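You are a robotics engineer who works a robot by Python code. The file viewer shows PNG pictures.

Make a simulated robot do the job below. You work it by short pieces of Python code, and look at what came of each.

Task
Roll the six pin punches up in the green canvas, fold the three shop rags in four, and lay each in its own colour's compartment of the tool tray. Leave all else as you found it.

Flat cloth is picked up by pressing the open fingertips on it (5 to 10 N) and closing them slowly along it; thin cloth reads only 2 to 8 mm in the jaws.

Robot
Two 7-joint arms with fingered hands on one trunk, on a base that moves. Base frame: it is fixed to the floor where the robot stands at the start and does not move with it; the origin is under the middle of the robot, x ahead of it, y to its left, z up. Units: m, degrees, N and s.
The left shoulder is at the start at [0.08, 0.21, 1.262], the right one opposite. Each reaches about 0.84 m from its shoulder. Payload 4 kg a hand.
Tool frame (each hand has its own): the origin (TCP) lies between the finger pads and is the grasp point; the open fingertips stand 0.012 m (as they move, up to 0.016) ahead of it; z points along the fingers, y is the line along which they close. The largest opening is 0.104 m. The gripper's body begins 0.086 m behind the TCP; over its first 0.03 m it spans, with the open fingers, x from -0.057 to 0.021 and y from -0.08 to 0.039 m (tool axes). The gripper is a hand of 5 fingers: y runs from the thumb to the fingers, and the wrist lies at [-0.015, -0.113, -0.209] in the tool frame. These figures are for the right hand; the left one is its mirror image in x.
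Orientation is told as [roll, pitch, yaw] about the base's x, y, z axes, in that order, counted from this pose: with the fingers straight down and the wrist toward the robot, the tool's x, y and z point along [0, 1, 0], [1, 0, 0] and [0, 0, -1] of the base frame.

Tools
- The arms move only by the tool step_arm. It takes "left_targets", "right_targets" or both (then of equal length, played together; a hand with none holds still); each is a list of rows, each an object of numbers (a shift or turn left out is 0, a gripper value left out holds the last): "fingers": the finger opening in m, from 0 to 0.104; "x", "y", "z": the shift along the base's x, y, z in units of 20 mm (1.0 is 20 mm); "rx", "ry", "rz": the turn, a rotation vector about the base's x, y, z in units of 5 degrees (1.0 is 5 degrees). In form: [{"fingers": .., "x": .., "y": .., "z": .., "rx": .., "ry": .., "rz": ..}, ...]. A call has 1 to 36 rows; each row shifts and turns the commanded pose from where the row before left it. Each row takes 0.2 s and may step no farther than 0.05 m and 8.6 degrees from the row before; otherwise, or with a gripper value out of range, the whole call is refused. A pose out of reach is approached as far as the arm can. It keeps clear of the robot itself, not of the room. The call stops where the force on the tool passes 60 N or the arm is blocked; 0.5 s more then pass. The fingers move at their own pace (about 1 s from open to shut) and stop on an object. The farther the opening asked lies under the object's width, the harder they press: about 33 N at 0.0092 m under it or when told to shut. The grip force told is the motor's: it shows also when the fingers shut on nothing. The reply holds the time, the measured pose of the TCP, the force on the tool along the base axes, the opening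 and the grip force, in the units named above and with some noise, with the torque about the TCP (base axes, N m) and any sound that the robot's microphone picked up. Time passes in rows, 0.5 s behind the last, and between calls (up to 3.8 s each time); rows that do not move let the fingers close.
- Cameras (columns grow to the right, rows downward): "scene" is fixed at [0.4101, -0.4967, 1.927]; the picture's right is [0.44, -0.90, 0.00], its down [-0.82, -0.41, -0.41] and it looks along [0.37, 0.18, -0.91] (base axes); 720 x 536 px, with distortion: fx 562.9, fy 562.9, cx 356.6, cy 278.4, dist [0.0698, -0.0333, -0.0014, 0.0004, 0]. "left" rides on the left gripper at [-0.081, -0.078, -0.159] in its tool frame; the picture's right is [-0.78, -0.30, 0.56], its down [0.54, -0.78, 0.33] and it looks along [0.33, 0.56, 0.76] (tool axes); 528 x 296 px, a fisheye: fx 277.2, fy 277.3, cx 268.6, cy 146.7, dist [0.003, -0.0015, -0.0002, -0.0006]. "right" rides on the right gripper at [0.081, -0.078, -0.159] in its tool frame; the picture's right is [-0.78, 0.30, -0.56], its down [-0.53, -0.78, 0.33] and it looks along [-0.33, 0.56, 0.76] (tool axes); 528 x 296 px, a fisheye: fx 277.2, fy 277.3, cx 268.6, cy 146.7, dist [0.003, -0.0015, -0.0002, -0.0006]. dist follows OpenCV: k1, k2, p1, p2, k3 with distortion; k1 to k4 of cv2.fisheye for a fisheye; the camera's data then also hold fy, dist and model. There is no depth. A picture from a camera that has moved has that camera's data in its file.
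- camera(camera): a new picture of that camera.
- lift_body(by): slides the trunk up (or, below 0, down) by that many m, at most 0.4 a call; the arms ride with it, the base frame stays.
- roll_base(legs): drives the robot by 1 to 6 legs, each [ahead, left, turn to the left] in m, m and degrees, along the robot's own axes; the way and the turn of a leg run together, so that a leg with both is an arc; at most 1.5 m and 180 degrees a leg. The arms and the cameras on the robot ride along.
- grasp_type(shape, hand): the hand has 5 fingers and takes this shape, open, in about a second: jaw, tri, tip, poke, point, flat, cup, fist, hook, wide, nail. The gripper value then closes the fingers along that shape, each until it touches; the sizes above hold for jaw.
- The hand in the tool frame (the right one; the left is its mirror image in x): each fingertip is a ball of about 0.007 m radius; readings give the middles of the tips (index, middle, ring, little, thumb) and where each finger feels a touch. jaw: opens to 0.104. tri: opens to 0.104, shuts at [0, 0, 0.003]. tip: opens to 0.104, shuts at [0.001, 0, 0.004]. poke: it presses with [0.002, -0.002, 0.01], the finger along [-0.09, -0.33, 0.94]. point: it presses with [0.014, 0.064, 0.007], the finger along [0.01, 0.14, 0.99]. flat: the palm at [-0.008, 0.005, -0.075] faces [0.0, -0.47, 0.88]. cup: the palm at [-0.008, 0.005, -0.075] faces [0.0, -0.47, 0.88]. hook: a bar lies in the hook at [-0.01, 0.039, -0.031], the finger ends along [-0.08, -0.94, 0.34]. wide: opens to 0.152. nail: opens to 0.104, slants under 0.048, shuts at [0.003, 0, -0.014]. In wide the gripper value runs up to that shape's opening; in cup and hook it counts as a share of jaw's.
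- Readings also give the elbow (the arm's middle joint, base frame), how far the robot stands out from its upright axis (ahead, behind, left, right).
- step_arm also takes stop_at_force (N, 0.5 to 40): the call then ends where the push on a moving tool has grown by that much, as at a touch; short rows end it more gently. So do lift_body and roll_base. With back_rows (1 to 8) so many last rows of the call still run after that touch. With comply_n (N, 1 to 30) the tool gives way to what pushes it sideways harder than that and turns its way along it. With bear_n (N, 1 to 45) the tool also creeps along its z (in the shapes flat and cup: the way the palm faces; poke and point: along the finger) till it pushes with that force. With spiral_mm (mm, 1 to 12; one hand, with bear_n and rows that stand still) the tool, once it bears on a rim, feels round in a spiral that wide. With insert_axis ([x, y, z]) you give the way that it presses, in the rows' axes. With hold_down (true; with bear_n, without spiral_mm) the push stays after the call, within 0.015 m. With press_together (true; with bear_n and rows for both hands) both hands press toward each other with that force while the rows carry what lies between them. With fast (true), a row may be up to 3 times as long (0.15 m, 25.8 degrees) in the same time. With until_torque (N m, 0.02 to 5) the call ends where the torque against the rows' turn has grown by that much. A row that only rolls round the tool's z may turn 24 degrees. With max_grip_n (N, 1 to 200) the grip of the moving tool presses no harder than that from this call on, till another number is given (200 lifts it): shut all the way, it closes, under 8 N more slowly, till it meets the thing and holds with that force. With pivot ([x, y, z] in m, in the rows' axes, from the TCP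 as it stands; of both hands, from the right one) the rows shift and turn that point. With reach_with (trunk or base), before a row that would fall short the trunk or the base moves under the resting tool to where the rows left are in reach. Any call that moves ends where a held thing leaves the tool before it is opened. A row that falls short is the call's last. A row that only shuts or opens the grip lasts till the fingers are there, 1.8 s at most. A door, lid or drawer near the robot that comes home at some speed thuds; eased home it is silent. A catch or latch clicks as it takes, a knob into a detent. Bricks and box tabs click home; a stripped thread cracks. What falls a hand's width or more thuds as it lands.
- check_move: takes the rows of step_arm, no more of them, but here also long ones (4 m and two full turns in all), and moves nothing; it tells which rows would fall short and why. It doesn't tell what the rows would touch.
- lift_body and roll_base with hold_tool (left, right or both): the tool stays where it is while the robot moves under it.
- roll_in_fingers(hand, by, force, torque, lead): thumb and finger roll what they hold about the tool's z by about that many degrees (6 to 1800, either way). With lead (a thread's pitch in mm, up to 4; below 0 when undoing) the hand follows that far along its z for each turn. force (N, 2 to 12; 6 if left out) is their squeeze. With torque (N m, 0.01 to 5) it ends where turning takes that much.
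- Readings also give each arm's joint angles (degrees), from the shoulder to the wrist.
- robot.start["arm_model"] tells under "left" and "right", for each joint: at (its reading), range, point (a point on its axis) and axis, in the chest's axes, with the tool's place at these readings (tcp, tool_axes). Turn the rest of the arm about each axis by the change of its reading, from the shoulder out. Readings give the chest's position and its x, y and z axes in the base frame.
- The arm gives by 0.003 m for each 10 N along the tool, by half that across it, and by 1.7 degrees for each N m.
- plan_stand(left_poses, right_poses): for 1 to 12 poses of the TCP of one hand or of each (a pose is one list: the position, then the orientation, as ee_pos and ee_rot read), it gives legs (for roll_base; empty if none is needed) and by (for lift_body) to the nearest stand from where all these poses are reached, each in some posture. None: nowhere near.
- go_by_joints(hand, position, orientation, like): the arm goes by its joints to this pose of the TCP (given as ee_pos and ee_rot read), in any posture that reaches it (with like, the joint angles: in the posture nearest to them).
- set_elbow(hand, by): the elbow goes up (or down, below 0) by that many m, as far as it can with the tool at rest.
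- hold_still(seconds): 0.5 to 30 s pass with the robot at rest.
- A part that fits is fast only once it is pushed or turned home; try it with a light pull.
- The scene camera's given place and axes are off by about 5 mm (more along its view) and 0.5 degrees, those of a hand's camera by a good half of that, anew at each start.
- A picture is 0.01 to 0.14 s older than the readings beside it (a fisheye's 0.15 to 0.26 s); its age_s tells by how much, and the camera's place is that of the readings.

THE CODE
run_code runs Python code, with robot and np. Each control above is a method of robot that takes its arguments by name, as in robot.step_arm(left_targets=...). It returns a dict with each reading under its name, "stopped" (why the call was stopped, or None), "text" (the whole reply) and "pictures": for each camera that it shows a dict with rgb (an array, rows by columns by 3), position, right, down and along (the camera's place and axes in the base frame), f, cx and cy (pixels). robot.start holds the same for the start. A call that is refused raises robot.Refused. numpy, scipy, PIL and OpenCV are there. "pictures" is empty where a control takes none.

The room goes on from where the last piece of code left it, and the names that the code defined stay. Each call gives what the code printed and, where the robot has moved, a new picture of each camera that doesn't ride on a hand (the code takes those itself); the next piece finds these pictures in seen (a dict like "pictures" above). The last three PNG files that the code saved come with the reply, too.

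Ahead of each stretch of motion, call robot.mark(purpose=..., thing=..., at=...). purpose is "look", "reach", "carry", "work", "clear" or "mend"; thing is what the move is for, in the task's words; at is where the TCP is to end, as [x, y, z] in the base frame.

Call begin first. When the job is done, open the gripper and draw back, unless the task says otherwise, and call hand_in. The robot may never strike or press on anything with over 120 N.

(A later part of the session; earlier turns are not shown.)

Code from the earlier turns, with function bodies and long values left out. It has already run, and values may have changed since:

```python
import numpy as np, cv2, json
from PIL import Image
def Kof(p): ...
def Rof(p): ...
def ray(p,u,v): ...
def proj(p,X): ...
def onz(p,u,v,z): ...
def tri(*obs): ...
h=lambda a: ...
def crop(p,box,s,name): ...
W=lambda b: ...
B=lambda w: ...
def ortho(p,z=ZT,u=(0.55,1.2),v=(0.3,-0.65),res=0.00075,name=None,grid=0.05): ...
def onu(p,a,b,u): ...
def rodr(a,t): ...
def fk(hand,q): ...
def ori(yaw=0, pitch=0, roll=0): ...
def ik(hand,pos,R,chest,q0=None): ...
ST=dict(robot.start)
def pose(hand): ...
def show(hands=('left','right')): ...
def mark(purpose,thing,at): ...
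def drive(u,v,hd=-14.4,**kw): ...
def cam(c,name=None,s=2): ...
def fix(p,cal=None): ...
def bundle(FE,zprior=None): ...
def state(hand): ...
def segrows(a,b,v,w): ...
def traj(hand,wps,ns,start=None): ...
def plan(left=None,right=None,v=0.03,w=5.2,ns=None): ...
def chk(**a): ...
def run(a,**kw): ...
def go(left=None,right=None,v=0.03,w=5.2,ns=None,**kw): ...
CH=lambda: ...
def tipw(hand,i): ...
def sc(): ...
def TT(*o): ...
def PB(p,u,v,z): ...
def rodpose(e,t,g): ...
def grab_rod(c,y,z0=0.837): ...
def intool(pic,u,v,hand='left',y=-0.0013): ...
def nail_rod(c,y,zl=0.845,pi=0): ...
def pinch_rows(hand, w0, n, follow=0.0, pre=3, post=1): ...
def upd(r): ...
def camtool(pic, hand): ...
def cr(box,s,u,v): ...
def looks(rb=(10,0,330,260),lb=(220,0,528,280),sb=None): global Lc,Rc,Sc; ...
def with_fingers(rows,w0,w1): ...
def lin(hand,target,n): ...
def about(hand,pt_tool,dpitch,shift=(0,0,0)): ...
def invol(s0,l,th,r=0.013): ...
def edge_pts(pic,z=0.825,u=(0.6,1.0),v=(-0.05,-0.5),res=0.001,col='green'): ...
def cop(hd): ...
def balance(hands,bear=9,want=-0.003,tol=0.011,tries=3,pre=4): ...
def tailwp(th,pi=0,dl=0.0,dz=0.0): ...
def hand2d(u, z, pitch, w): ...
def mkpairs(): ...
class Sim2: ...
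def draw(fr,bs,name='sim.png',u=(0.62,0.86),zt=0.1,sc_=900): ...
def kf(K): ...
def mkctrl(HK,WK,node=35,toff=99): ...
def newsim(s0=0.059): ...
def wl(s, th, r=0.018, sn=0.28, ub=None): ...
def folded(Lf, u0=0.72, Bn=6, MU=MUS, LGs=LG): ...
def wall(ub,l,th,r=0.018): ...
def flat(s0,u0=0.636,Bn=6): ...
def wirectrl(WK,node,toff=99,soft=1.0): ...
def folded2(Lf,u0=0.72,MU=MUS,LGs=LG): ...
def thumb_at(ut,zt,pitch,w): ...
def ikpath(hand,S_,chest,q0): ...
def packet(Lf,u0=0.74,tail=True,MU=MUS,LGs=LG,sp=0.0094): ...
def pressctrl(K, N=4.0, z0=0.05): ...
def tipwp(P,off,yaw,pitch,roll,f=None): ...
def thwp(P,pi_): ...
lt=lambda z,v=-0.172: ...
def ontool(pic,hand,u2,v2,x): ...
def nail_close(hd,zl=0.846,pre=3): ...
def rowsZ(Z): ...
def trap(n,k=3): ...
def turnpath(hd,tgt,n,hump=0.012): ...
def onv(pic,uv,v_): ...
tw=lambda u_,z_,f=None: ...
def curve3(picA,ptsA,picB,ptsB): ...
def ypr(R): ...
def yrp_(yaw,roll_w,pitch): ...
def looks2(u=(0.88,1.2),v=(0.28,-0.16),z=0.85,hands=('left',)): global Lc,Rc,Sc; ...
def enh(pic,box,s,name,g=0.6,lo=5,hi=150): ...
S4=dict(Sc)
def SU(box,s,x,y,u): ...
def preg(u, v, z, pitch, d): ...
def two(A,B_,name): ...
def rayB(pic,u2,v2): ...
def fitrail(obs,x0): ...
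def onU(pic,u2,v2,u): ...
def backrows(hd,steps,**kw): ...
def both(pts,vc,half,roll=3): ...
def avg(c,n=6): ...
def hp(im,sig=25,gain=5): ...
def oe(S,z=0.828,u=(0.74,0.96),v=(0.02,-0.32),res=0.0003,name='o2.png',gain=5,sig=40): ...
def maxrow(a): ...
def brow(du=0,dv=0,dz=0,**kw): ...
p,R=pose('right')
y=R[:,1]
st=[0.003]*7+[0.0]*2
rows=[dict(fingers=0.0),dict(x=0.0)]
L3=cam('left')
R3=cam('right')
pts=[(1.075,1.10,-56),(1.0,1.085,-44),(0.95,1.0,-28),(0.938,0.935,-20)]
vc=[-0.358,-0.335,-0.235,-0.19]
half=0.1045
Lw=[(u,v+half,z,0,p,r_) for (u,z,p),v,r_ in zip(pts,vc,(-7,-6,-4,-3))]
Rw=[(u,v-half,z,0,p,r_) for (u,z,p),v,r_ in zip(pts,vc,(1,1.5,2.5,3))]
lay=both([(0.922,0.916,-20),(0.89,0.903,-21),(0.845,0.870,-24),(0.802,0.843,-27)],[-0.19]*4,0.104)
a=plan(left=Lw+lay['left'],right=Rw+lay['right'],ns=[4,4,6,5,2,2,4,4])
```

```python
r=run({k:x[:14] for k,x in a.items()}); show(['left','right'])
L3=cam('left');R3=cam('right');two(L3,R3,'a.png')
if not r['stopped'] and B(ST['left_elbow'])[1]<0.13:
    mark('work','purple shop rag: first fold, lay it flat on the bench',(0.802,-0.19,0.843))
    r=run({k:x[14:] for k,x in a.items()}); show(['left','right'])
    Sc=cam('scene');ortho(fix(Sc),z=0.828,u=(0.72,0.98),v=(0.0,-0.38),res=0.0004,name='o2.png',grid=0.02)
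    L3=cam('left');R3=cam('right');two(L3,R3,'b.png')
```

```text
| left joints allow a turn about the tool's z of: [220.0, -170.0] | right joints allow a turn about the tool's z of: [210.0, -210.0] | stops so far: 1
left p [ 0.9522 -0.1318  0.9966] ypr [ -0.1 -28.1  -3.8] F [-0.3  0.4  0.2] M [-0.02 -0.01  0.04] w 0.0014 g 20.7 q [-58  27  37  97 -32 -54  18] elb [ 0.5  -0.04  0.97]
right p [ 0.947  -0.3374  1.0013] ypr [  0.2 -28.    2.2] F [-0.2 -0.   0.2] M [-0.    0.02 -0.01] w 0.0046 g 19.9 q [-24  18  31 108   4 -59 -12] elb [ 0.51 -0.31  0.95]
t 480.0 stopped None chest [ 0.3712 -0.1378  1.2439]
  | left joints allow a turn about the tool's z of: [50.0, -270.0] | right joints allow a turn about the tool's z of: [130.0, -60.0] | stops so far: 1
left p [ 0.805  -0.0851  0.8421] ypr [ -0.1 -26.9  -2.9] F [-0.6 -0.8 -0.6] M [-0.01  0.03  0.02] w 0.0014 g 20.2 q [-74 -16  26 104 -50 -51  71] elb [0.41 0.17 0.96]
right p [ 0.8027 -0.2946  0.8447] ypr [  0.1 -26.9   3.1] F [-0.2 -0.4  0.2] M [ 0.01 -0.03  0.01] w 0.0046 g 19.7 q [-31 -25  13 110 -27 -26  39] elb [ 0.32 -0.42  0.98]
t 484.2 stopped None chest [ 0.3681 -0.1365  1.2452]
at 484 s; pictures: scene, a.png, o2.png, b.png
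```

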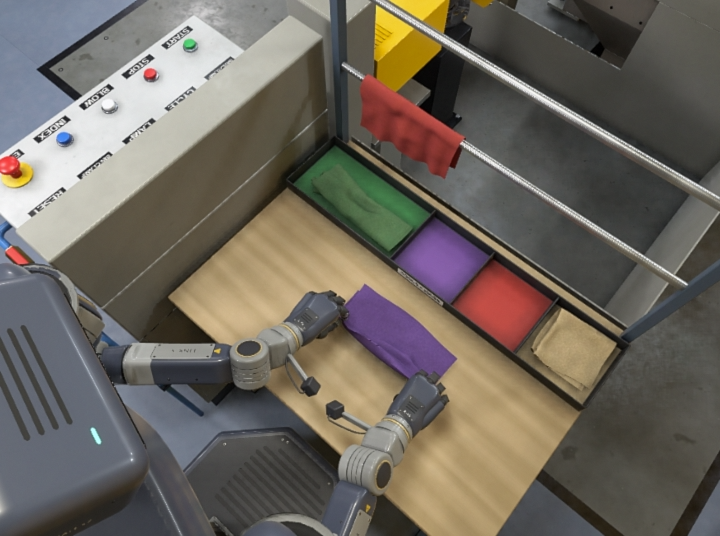

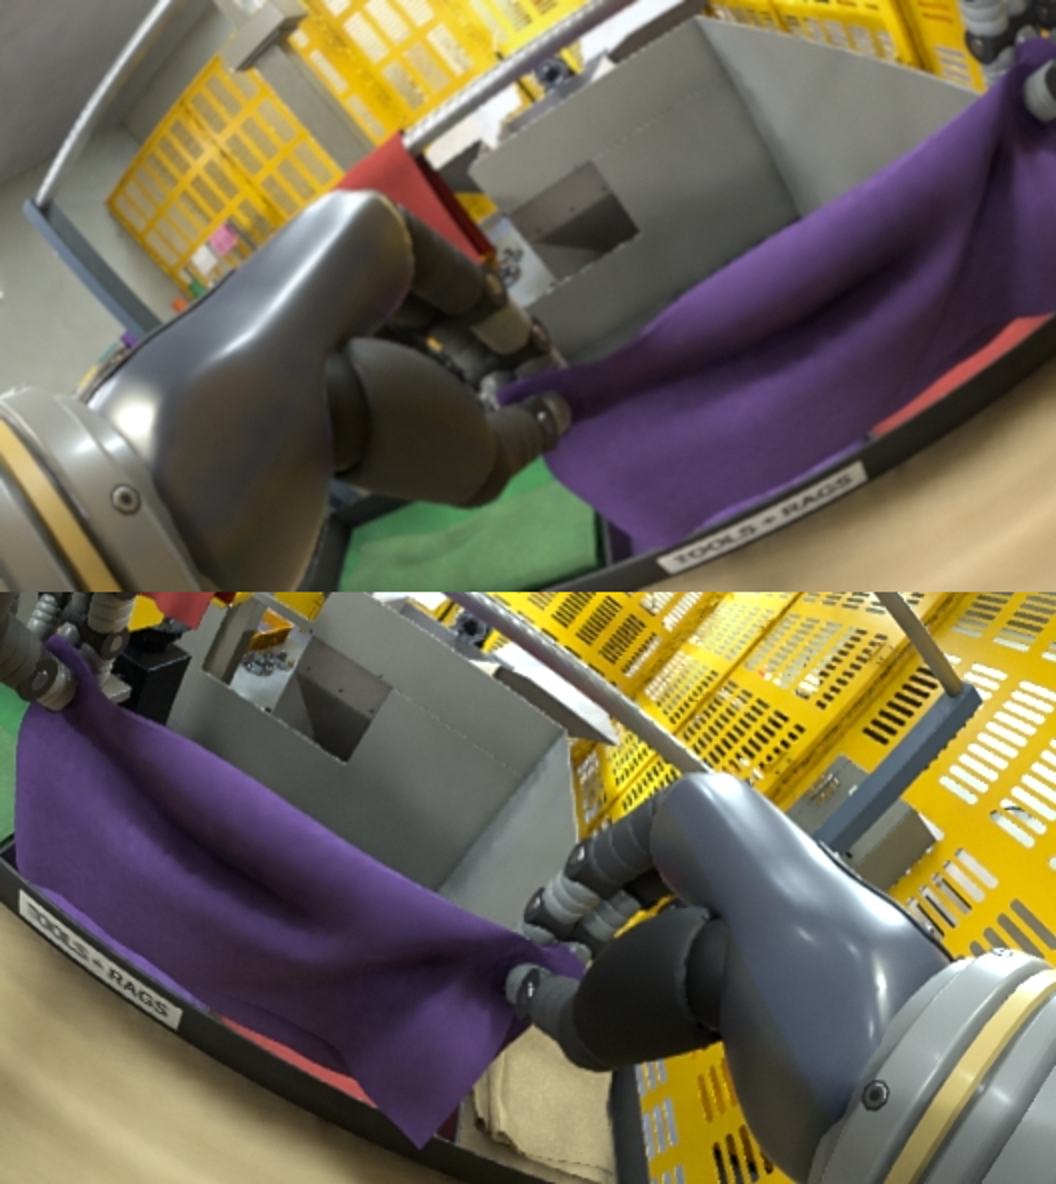

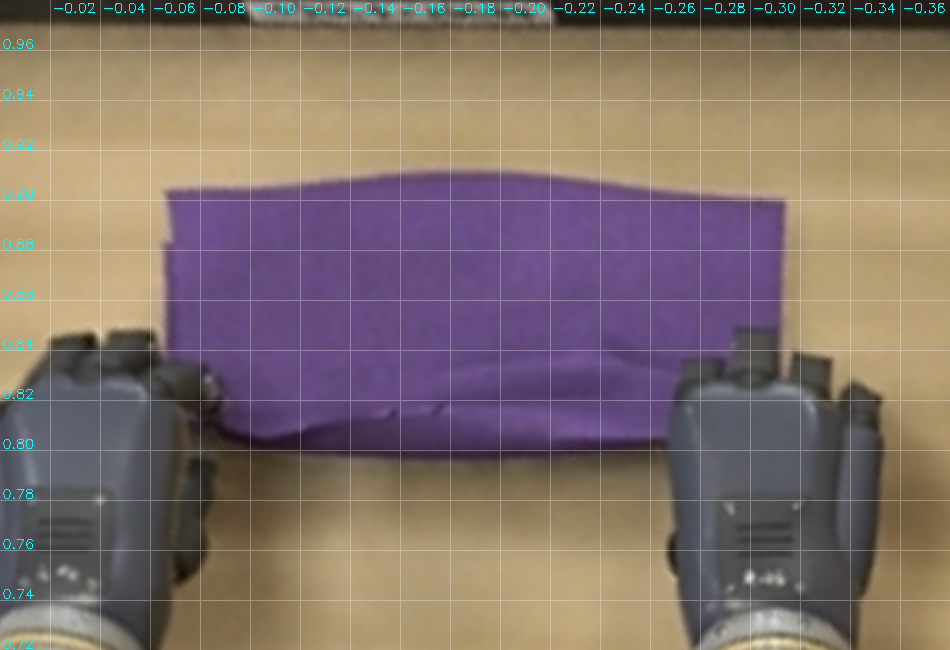

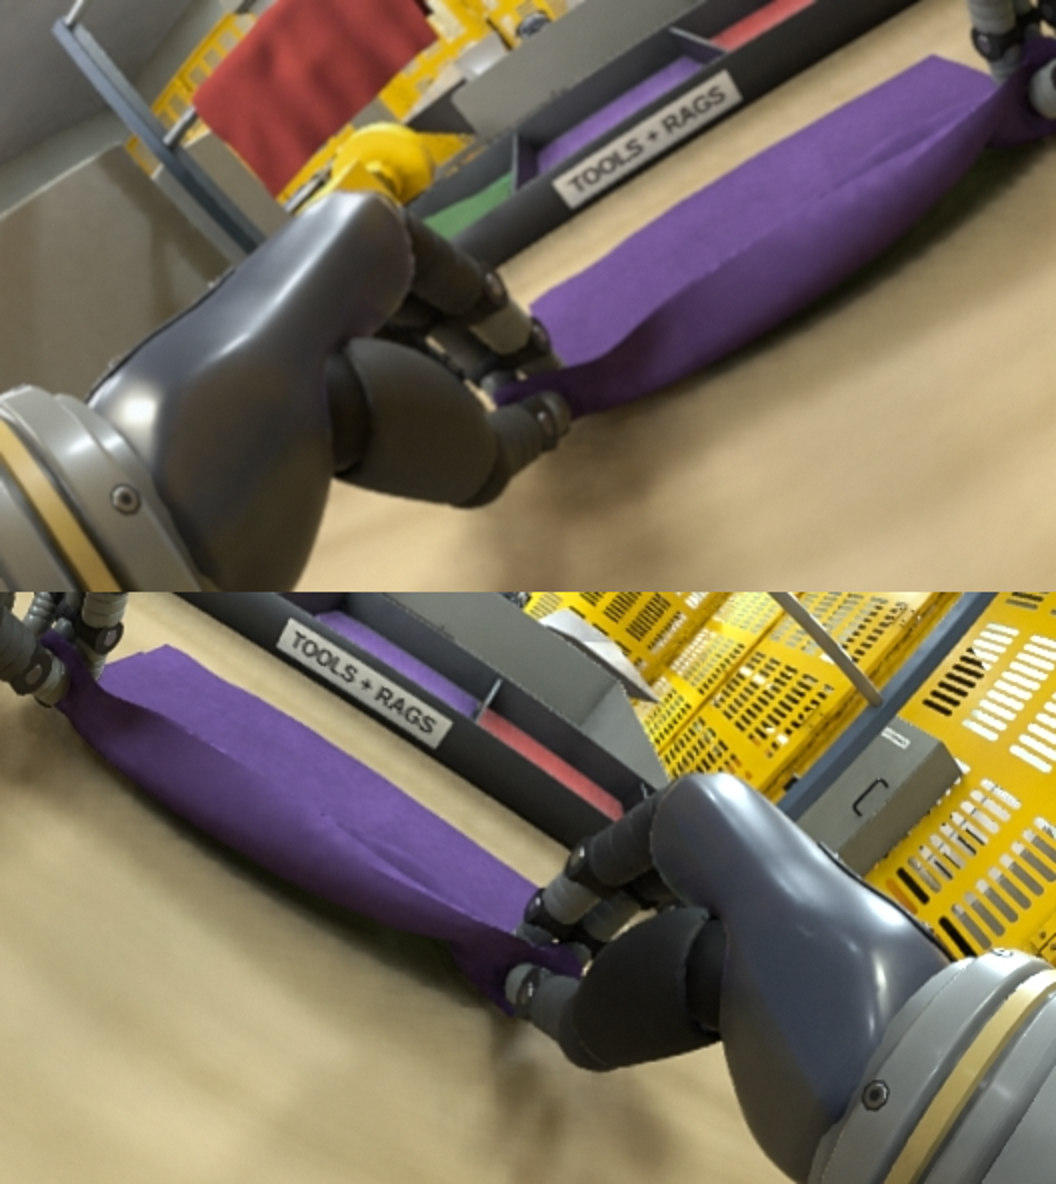

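```python
def purple_enh(im,g=3.0,sig=6):
    x=im.astype(np.float32).mean(2);m=(im[...,2].astype(float)>im[...,1]+12).astype(np.float32)
    mu=np.median(x[m>0]);out=np.clip(128+g*(x-mu),0,255)
    return np.where(m[...,None]>0,np.repeat(out[...,None],3,2),im*0.8).astype(np.uint8)
SA=avg('scene',10);raw=ortho(fix(SA),z=0.828,u=(0.76,0.94),v=(-0.03,-0.35),res=0.0003,grid=0)
Image.fromarray(purple_enh(raw,6)).save('o2.png')
LA=avg('left',6);RA=avg('right',6)
im=np.concatenate([purple_enh(cv2.resize(LA['rgb'][10:230,240:528],None,fx=3.5,fy=3.5,interpolation=cv2.INTER_CUBIC)),purple_enh(cv2.resize(RA['rgb'][10:230,0:288],None,fx=3.5,fy=3.5,interpolation=cv2.INTER_CUBIC))],0);Image.fromarray(im).save('a.png')
```

```text
at 484 s; pictures: o2.png, a.png
```

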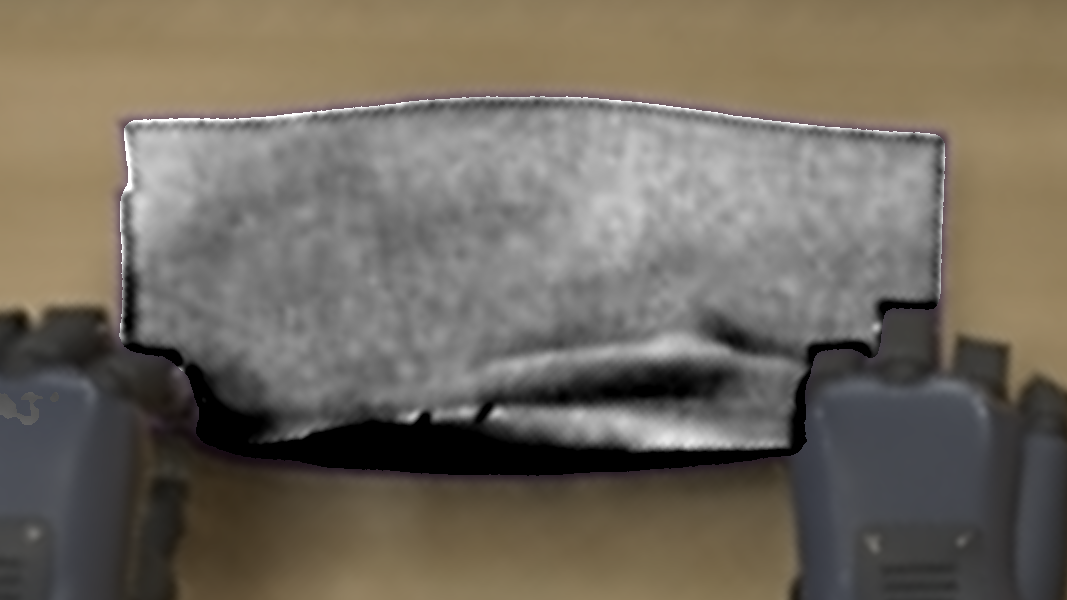

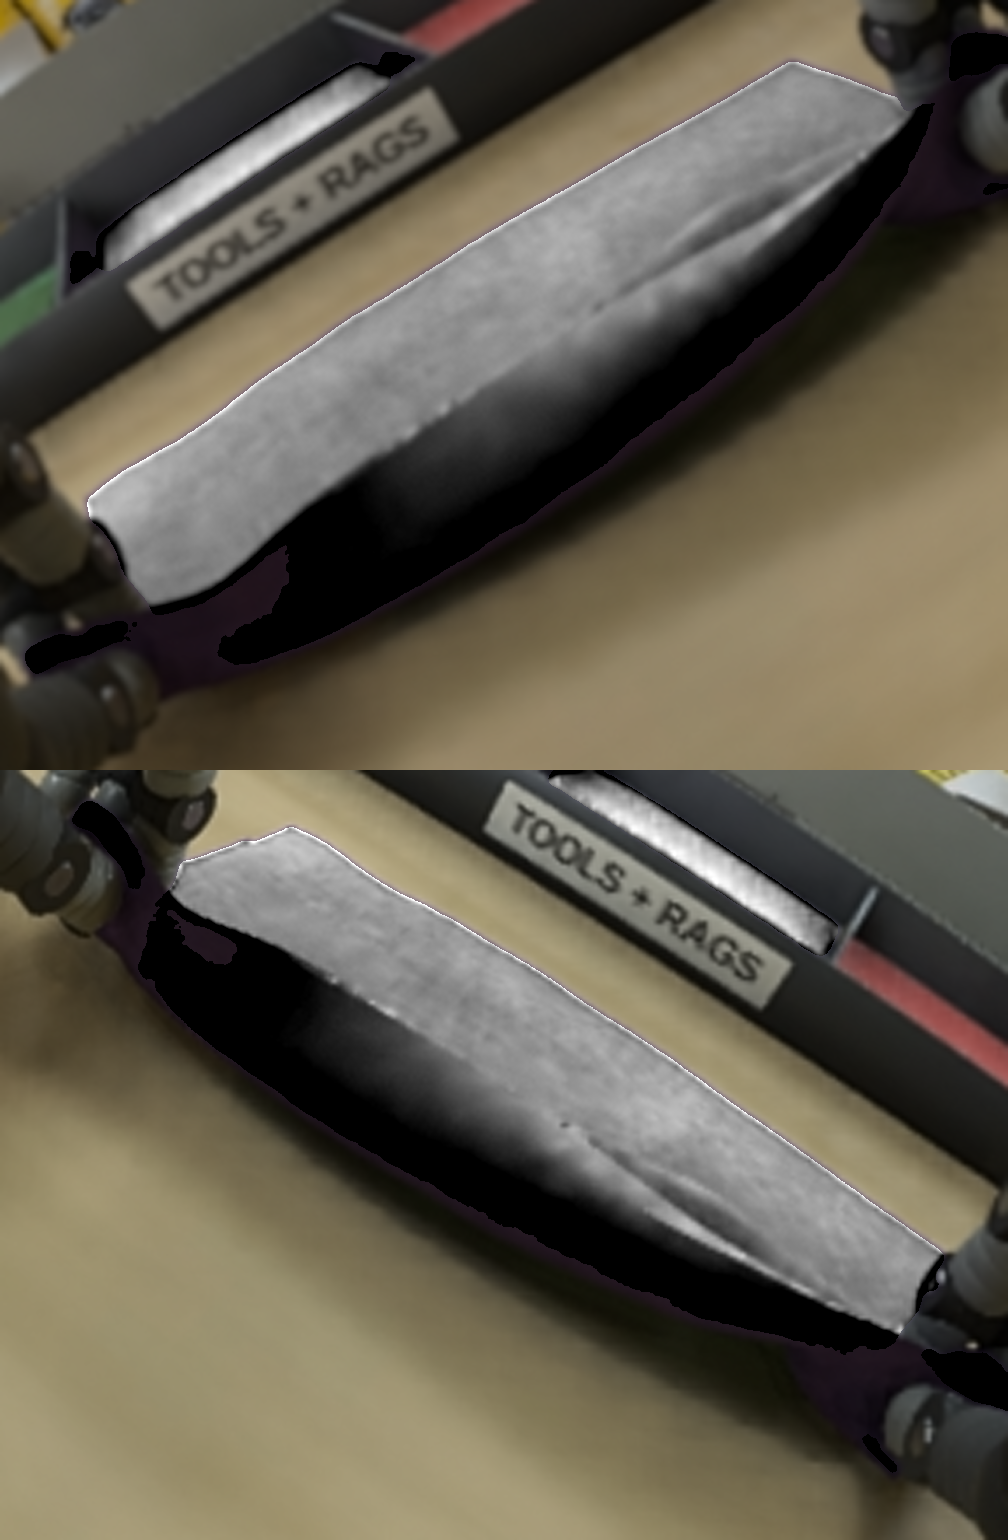

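```python
a=plan(**both([(0.793,0.842,-32)],[-0.19],0.1068),ns=[3])
r=run(a); show(['left','right'])
mark('clear','purple shop rag',(0.78,-0.19,0.86))
a={}
for hd in ('left','right'):
    rows=[dict(fingers=0.014),dict(fingers=0.026)]+backrows(hd,[0.006,0.012])
    rows[2]['fingers']=0.036
    a[hd+'_targets']=rows
run(a); show(['left','right'])
Sc=cam('scene');ortho(fix(Sc),z=0.828,u=(0.72,0.98),v=(0.0,-0.38),res=0.0004,name='o2.png',grid=0.02)
L3=cam('left');R3=cam('right');two(L3,R3,'b.png')
```

```text
| left joints allow a turn about the tool's z of: [60.0, -280.0] | right joints allow a turn about the tool's z of: [150.0, -60.0] | stops so far: 1
left p [ 0.7894 -0.0849  0.842 ] ypr [  0.1 -31.9  -3.4] F [ 0.1 -2.4  0.1] M [ 0.04  0.02 -0.01] w 0.0014 g 20.0 q [-74 -20  21 103 -61 -52  84] elb [0.41 0.19 0.97]
right p [ 0.7908 -0.2965  0.8408] ypr [ -0.1 -32.3   2.6] F [0.9 2.3 0.3] M [-0.01  0.02  0.02] w 0.0046 g 20.0 q [-17 -28   3 108 -43 -15  50] elb [ 0.29 -0.39  0.99]
t 485.4 stopped None chest [ 0.368  -0.1362  1.2452]
  | left joints allow a turn about the tool's z of: [60.0, -280.0] | right joints allow a turn about the tool's z of: [160.0, -60.0] | stops so far: 1
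left p [ 0.7809 -0.0834  0.8567] ypr [  0.1 -31.9  -3.4] F [ 0.3  0.5 -0.1] M [ 0.    0.02 -0.04] w 0.0367 g 0.1 q [-74 -22  19 107 -60 -55  82] elb [0.41 0.19 0.97]
right p [ 0.7819 -0.299   0.8572] ypr [ -0.1 -32.1   2.8] F [-0.5  0.3  0.2] M [-0.    0.02  0.01] w 0.0359 g 0.1 q [-19 -31   4 112 -41 -17  49] elb [ 0.28 -0.4   1.  ]
t 487.7 stopped None chest [ 0.3681 -0.1363  1.2452]
at 488 s; pictures: scene, o2.png, b.png
```

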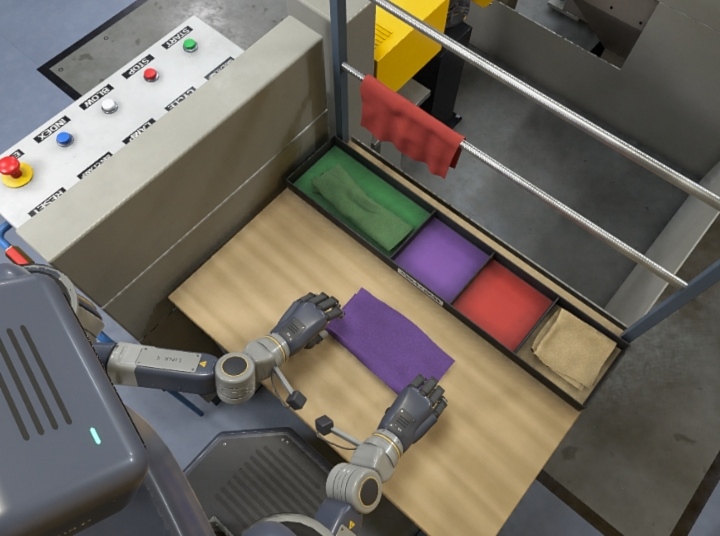

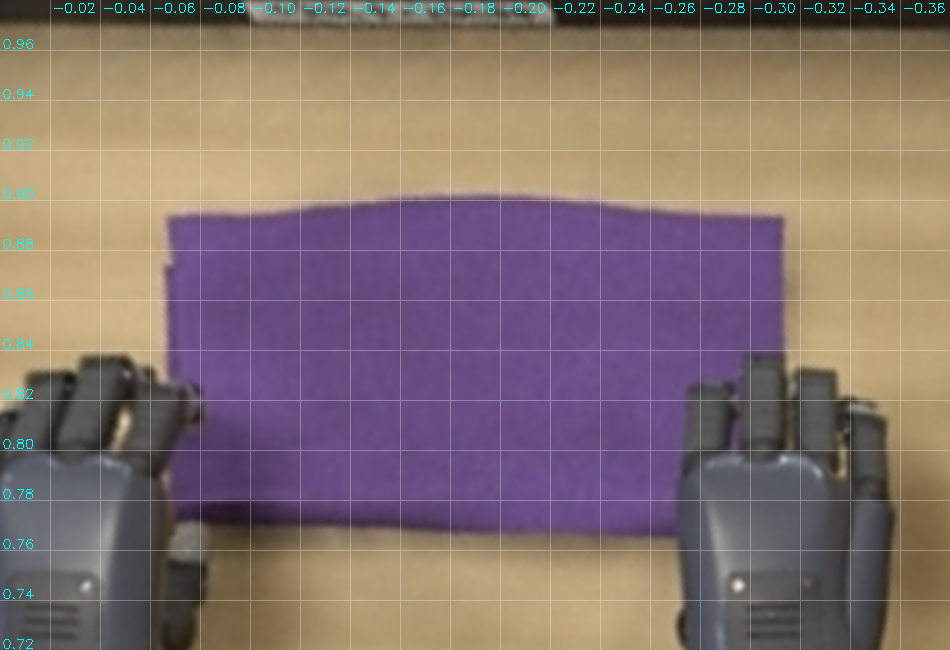

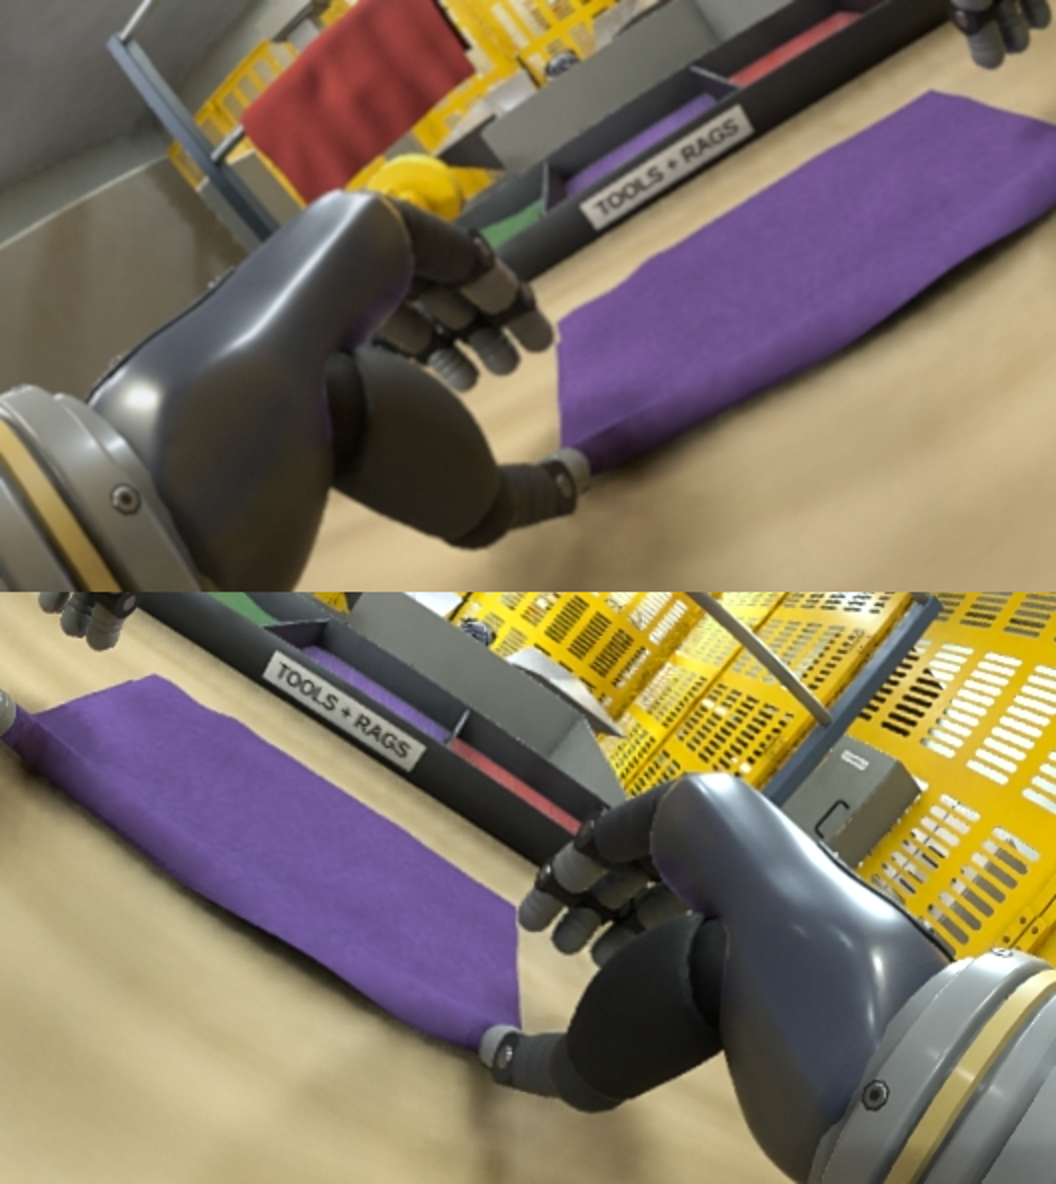

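```python
for p in [(15,255),(3,237),(120,350),(200,412),(10,232),(100,310),(168,297)]:
    print(p,[np.round(PB(Sc,2*p[0],2*p[1],z),2) for z in (0.0,0.5,0.8,1.0,1.1)])
crop(S4,(0,180,240,440),4,'s.png');crop(Sc,(0,180,240,440),4,'t.png')
```

```text
(15, 255) [array([ 0.42,  1.23, -0.  ]), array([0.45, 0.82, 0.5 ]), array([0.46, 0.57, 0.8 ]), array([0.47, 0.4 , 1.  ]), array([0.48, 0.32, 1.1 ])]
(3, 237) [array([0.44, 1.33, 0.  ]), array([0.46, 0.89, 0.5 ]), array([0.47, 0.62, 0.8 ]), array([0.48, 0.45, 1.  ]), array([0.49, 0.36, 1.1 ])]
(120, 350) [array([0.44, 0.65, 0.  ]), array([0.46, 0.38, 0.5 ]), array([0.47, 0.22, 0.8 ]), array([0.48, 0.12, 1.  ]), array([0.48, 0.07, 1.1 ])]
(200, 412) [array([0.47, 0.28, 0.  ]), array([0.48, 0.11, 0.5 ]), array([0.49, 0.01, 0.8 ]), array([ 0.5 , -0.06,  1.  ]), array([ 0.5 , -0.09,  1.1 ])]
(10, 232) [array([0.47, 1.33, 0.  ]), array([0.48, 0.89, 0.5 ]), array([0.49, 0.62, 0.8 ]), array([0.5 , 0.45, 1.  ]), array([0.5 , 0.36, 1.1 ])]
(100, 310) [array([0.49, 0.82, 0.  ]), array([0.5 , 0.51, 0.5 ]), array([0.5 , 0.33, 0.8 ]), array([0.5, 0.2, 1. ]), array([0.51, 0.14, 1.1 ])]
(168, 297) [array([0.68, 0.68, 0.  ]), array([0.64, 0.4 , 0.5 ]), array([0.61, 0.24, 0.8 ]), array([0.6 , 0.13, 1.  ]), array([0.59, 0.08, 1.1 ])]
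at 488 s; pictures: s.png, t.png
```

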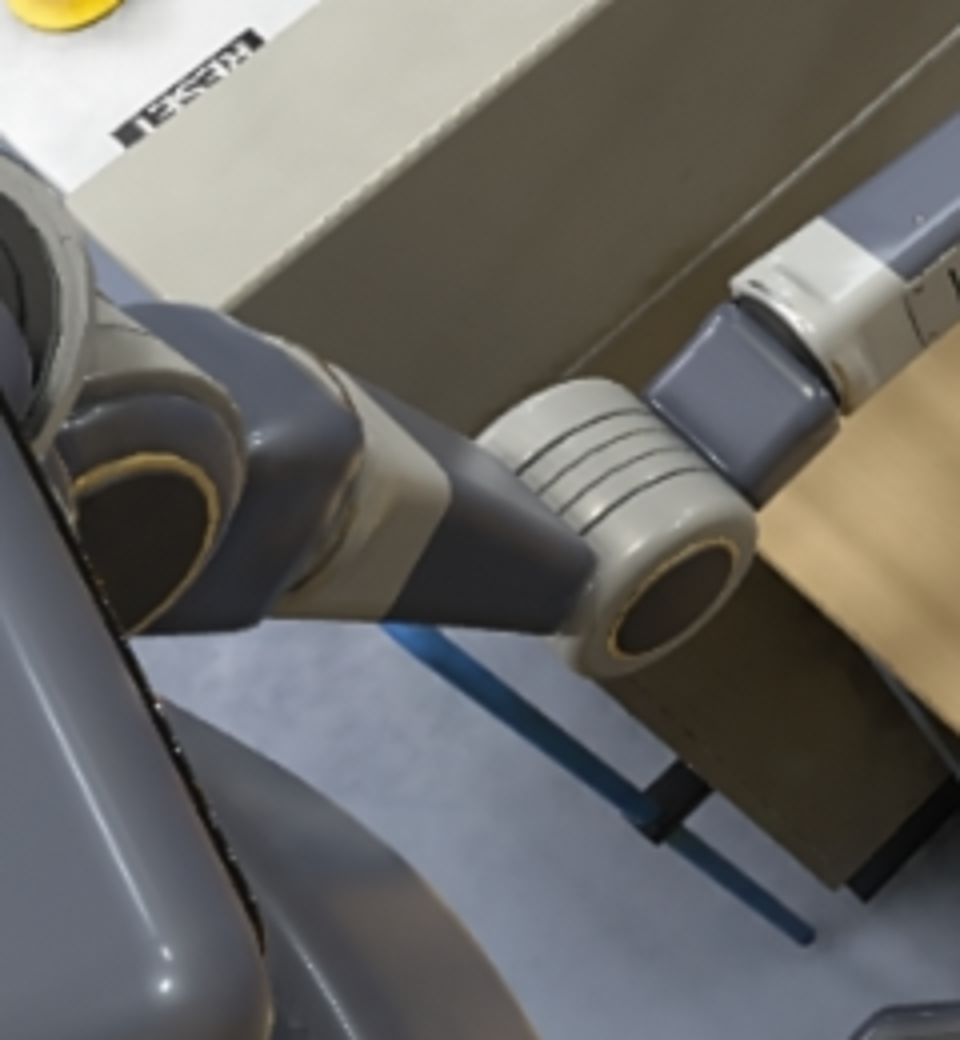

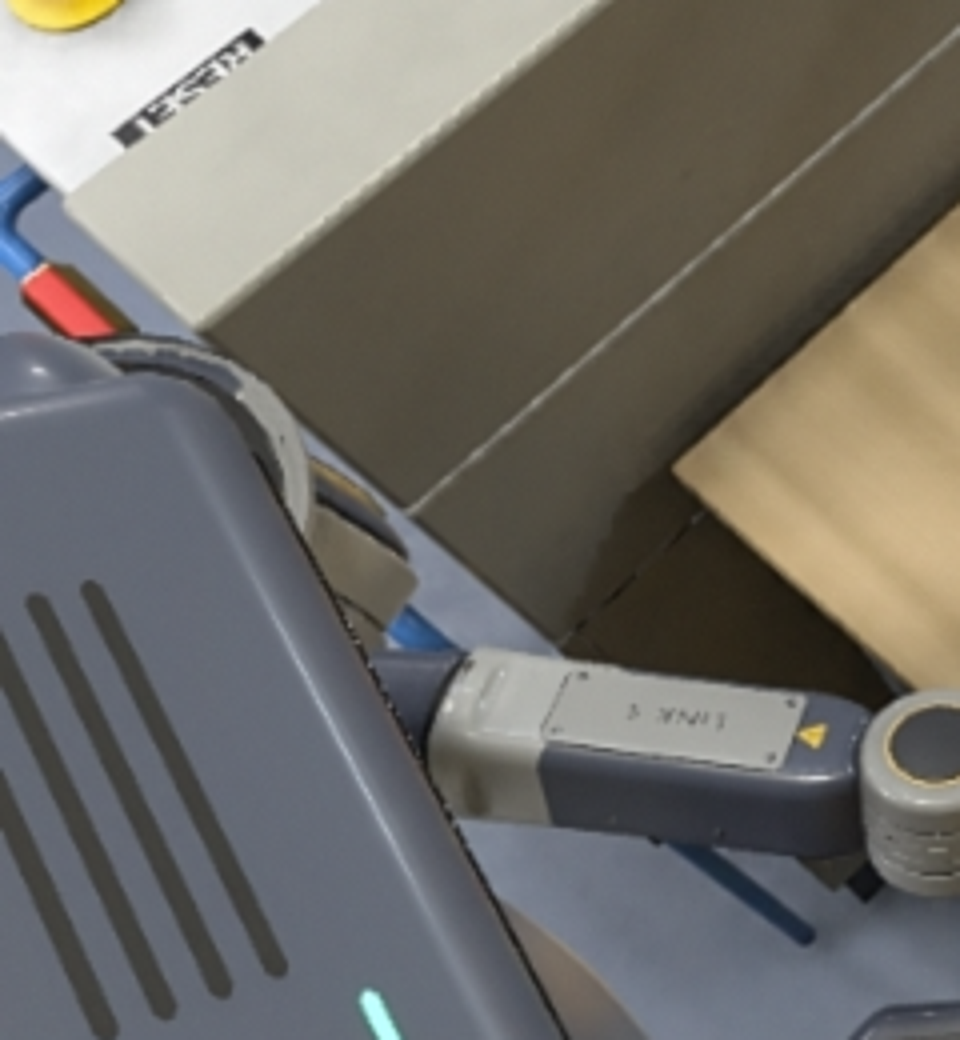

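```python
mark('clear','purple shop rag: left arm out of the way',(0.86,0.03,0.93))
r=upd(robot.set_elbow(hand='left',by=-0.04)); print(r['stopped']); show(['left'])
a=plan(left=[(0.81,-0.035,0.895,-3,-22,-2),(0.85,0.01,0.93,-6,-14,0),(0.85,0.01,0.93,-6,-14,0)],right=[(0.795,-0.272,0.885,36,-16,2,0.04),(0.824,-0.191,0.862,88,-1,0),(0.824,-0.190,0.842,90,0,0)],ns=[7,9,3])
print(maxrow(a));chk(**a)
for q,ep,er,pts in ikpath('left',[(0.81,-0.035,0.895,-3,-22,-2),(0.85,0.01,0.93,-6,-14,0)],CH(),ST['left_joint angles']): print(np.round(q),round(ep,1),np.round(pts[3],3),np.round(pts[5],3))
```

```text
None
left p [ 0.7809 -0.0833  0.8567] ypr [  0.1 -31.9  -3.4] F [ 0.2 -0.4 -0.3] M [ 0.02  0.   -0.02] w 0.0367 g 0.0 q [-74 -22  19 107 -60 -55  82] elb [0.41 0.19 0.97]
t 488.1 stopped None chest [ 0.3679 -0.1364  1.2452]
(np.float64(13.0), np.float64(7.6))
19 rows: every row is in reach
left fingertips at the last pose, as now bent (base frame): [[0.847, -0.216, 0.933], [0.853, -0.2, 0.933], [0.858, -0.184, 0.937], [0.863, -0.171, 0.951], [0.803, -0.193, 0.922]]
right fingertips at the last pose, as now bent (base frame): [[0.751, -0.362, 0.837], [0.767, -0.367, 0.837], [0.783, -0.37, 0.841], [0.798, -0.372, 0.853], [0.744, -0.413, 0.838]]
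[-79. -21.  43. 117. -24. -54.  47.] 0.0 [0.409 0.188 0.969] [ 0.628 -0.003  1.046]
[-59.   4.  53. 116.  -2. -67.  -2.] 0.0 [0.438 0.056 0.945] [0.692 0.042 1.106]
at 488 s; pictures: scene
```

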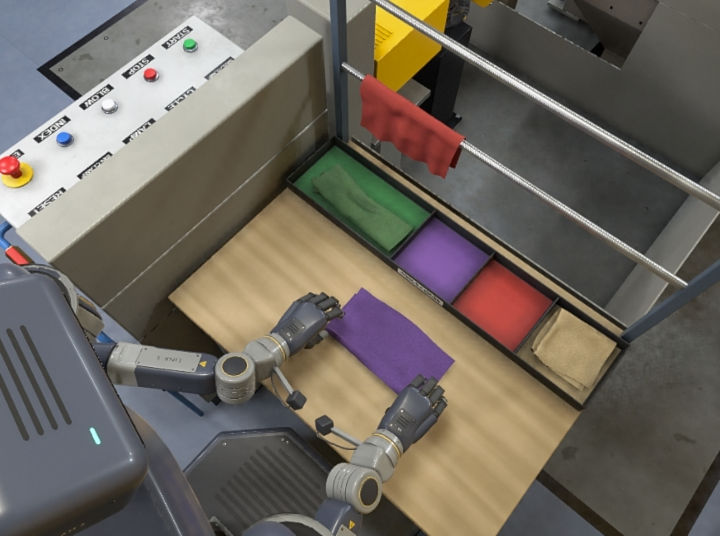

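```python
mark('reach','purple shop rag: middle of the halved strip',(0.824,-0.19,0.834))
def run_watch(a,step=5,vmax=0.205,**kw):
    n=len(next(iter(a.values())));i=0
    while i<n:
        e=B(ST['left_elbow']);k=step if e[1]>0.11 else 36
        r=run({kk:x[i:i+k] for kk,x in a.items()},**kw);i+=k
        e=B(ST['left_elbow']);print('row',min(i,n),'left elbow',np.round(e,3))
        if r['stopped'] or e[1]>vmax: print('halt');return False
    return True
ok=run_watch(a,4); show(['left','right'])
Sc=cam('scene');ortho(fix(Sc),z=0.828,u=(0.72,0.98),v=(0.0,-0.38),res=0.0004,name='o2.png',grid=0.02)
L3=cam('left');R3=cam('right');two(L3,R3,'b.png')
```

```text
| left joints allow a turn about the tool's z of: [50.0, -280.0] | right joints allow a turn about the tool's z of: [120.0, -30.0] | stops so far: 1
row 4 left elbow [0.399 0.198 0.976]
  | left joints allow a turn about the tool's z of: [60.0, -250.0] | right joints allow a turn about the tool's z of: [260.0, 0.0] | stops so far: 1
row 8 left elbow [0.403 0.177 0.966]
  | left joints allow a turn about the tool's z of: [20.0, -220.0] | right joints allow a turn about the tool's z of: [260.0, -150.0] | stops so far: 1
row 12 left elbow [0.42 0.12 0.95]
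  | left joints allow a turn about the tool's z of: [80.0, -210.0] | right joints allow a turn about the tool's z of: [260.0, -130.0] | stops so far: 1
row 16 left elbow [0.435 0.055 0.948]
  | left joints allow a turn about the tool's z of: [80.0, -210.0] | right joints allow a turn about the tool's z of: [260.0, -130.0] | stops so far: 1
row 19 left elbow [0.435 0.055 0.948]
left p [0.8497 0.0107 0.9304] ypr [ -5.8 -14.3   0.1] F [ 0.4 -0.1  0.3] M [ 0.01 -0.02  0.01] w 0.0367 g 0.1 q [-73   4  68 117  -2 -67  -2] elb [0.44 0.05 0.95]
right p [ 0.8225 -0.1885  0.8407] ypr [90.1 -0.3  0.1] F [ 0.2  0.4 -0.2] M [-0.02  0.    0.02] w 0.0393 g 0.2 q [-18  24  16  79  31 -99 -81] elb [ 0.55 -0.31  0.96]
t 496.9 stopped None chest [ 0.3698 -0.1362  1.2449]
at 497 s; pictures: scene, o2.png, b.png
```

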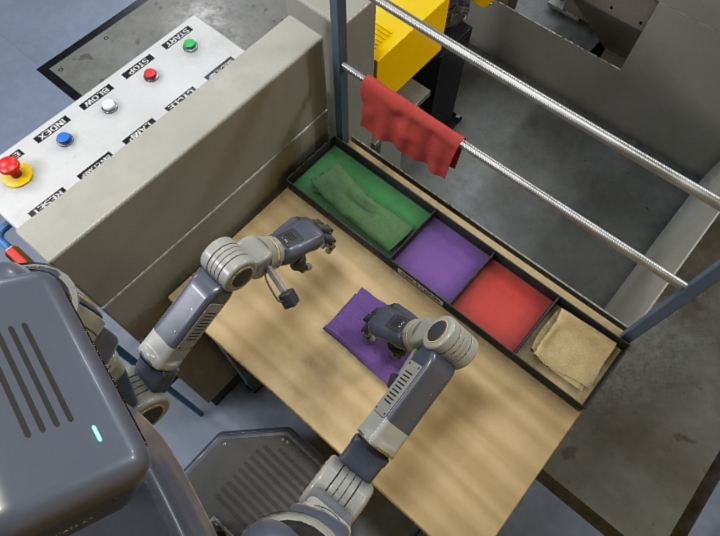

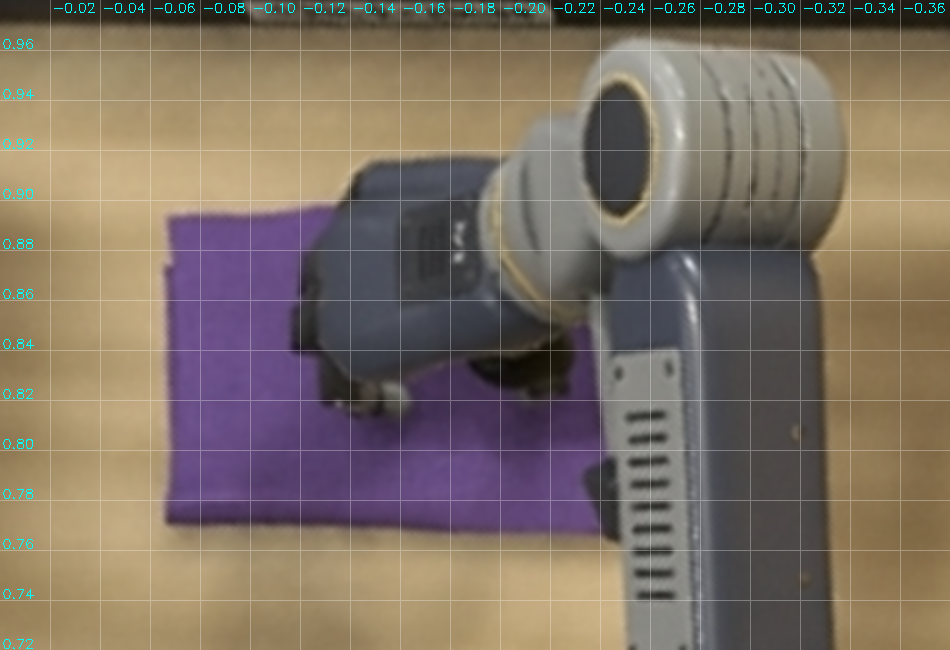

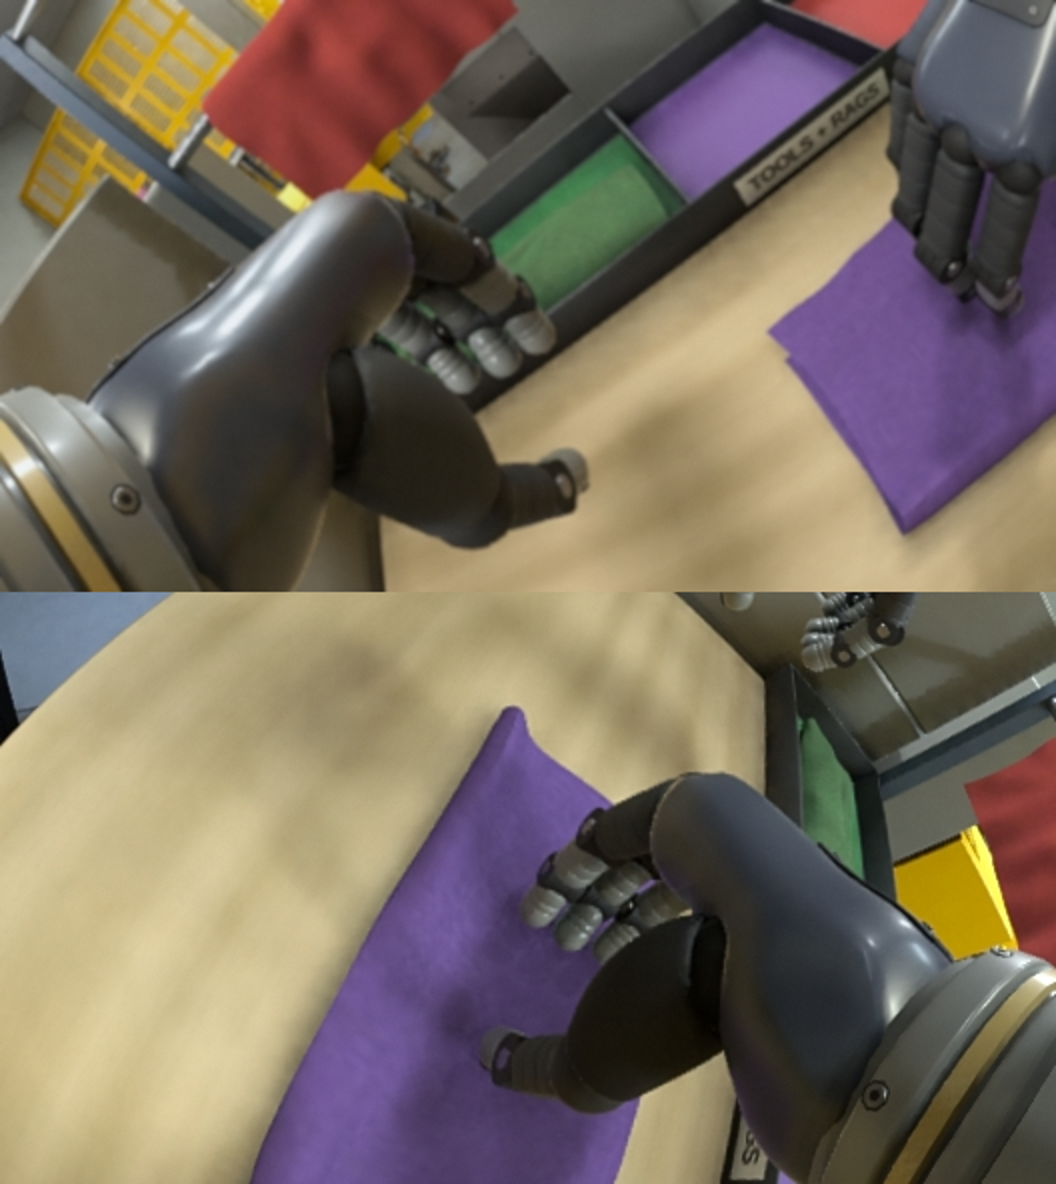

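```python
mark('work','purple shop rag: pinch the middle for the second fold',(0.824,-0.192,0.832))
run({'right_targets':[brow(0.001,-0.002,-0.003),brow(0,-0.001,-0.003)]})
ok=balance(['right'],bear=9); print(ok)
r=run({'right_targets':pinch_rows('right',0.04,8,0,pre=0)},bear_n=9,max_grip_n=22); show(['right'])
print(ST['right_fingertips'],ST.get('right_touch'))
L3=cam('left');R3=cam('right');two(L3,R3,'a.png')
```

```text
| right joints allow a turn about the tool's z of: [250.0, -130.0] | stops so far: 1
  | left_mean force: [0.08, -0.07, 0.15] | right_mean force: [-0.38, -0.46, 7.76] | right joints allow a turn about the tool's z of: [250.0, -130.0] | stops so far: 1
cop {'right': np.float64(-0.0205)} {'right': array([ 0.8319, 89.9   , -0.1   ])} {'right': None}
  | right joints allow a turn about the tool's z of: [250.0, -130.0] | stops so far: 1
cop {'right': np.float64(0.002)} {'right': array([ 0.8318, 90.    ,  0.4   ])} {'right': None}
True
STOPPED: stopped in row 5 (right hand): the held thing left the tool; the commanded pose is now the measured one
right p [ 0.8245 -0.1901  0.8317] ypr [89.9  0.3 -0.2] F [0.7 0.4 3.6] M [ 0.06 -0.02  0.  ] w 0.0127 g 18.5 q [-18  24  16  78  31 -98 -82] elb [ 0.55 -0.31  0.97]
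t 501.6 stopped stopped in row 5 (right hand): the held thing left the tool; the commanded pose is now the measured one chest [ 0.3691 -0.1358  1.2462]
[[0.0057, 0.0119, 0.0013], [-0.0108, 0.012, 0.0011], [-0.0278, 0.012, -0.0006], [-0.043, 0.0129, -0.0115], [0.0005, -0.0003, -0.001]] None
at 502 s; pictures: scene, a.png
```

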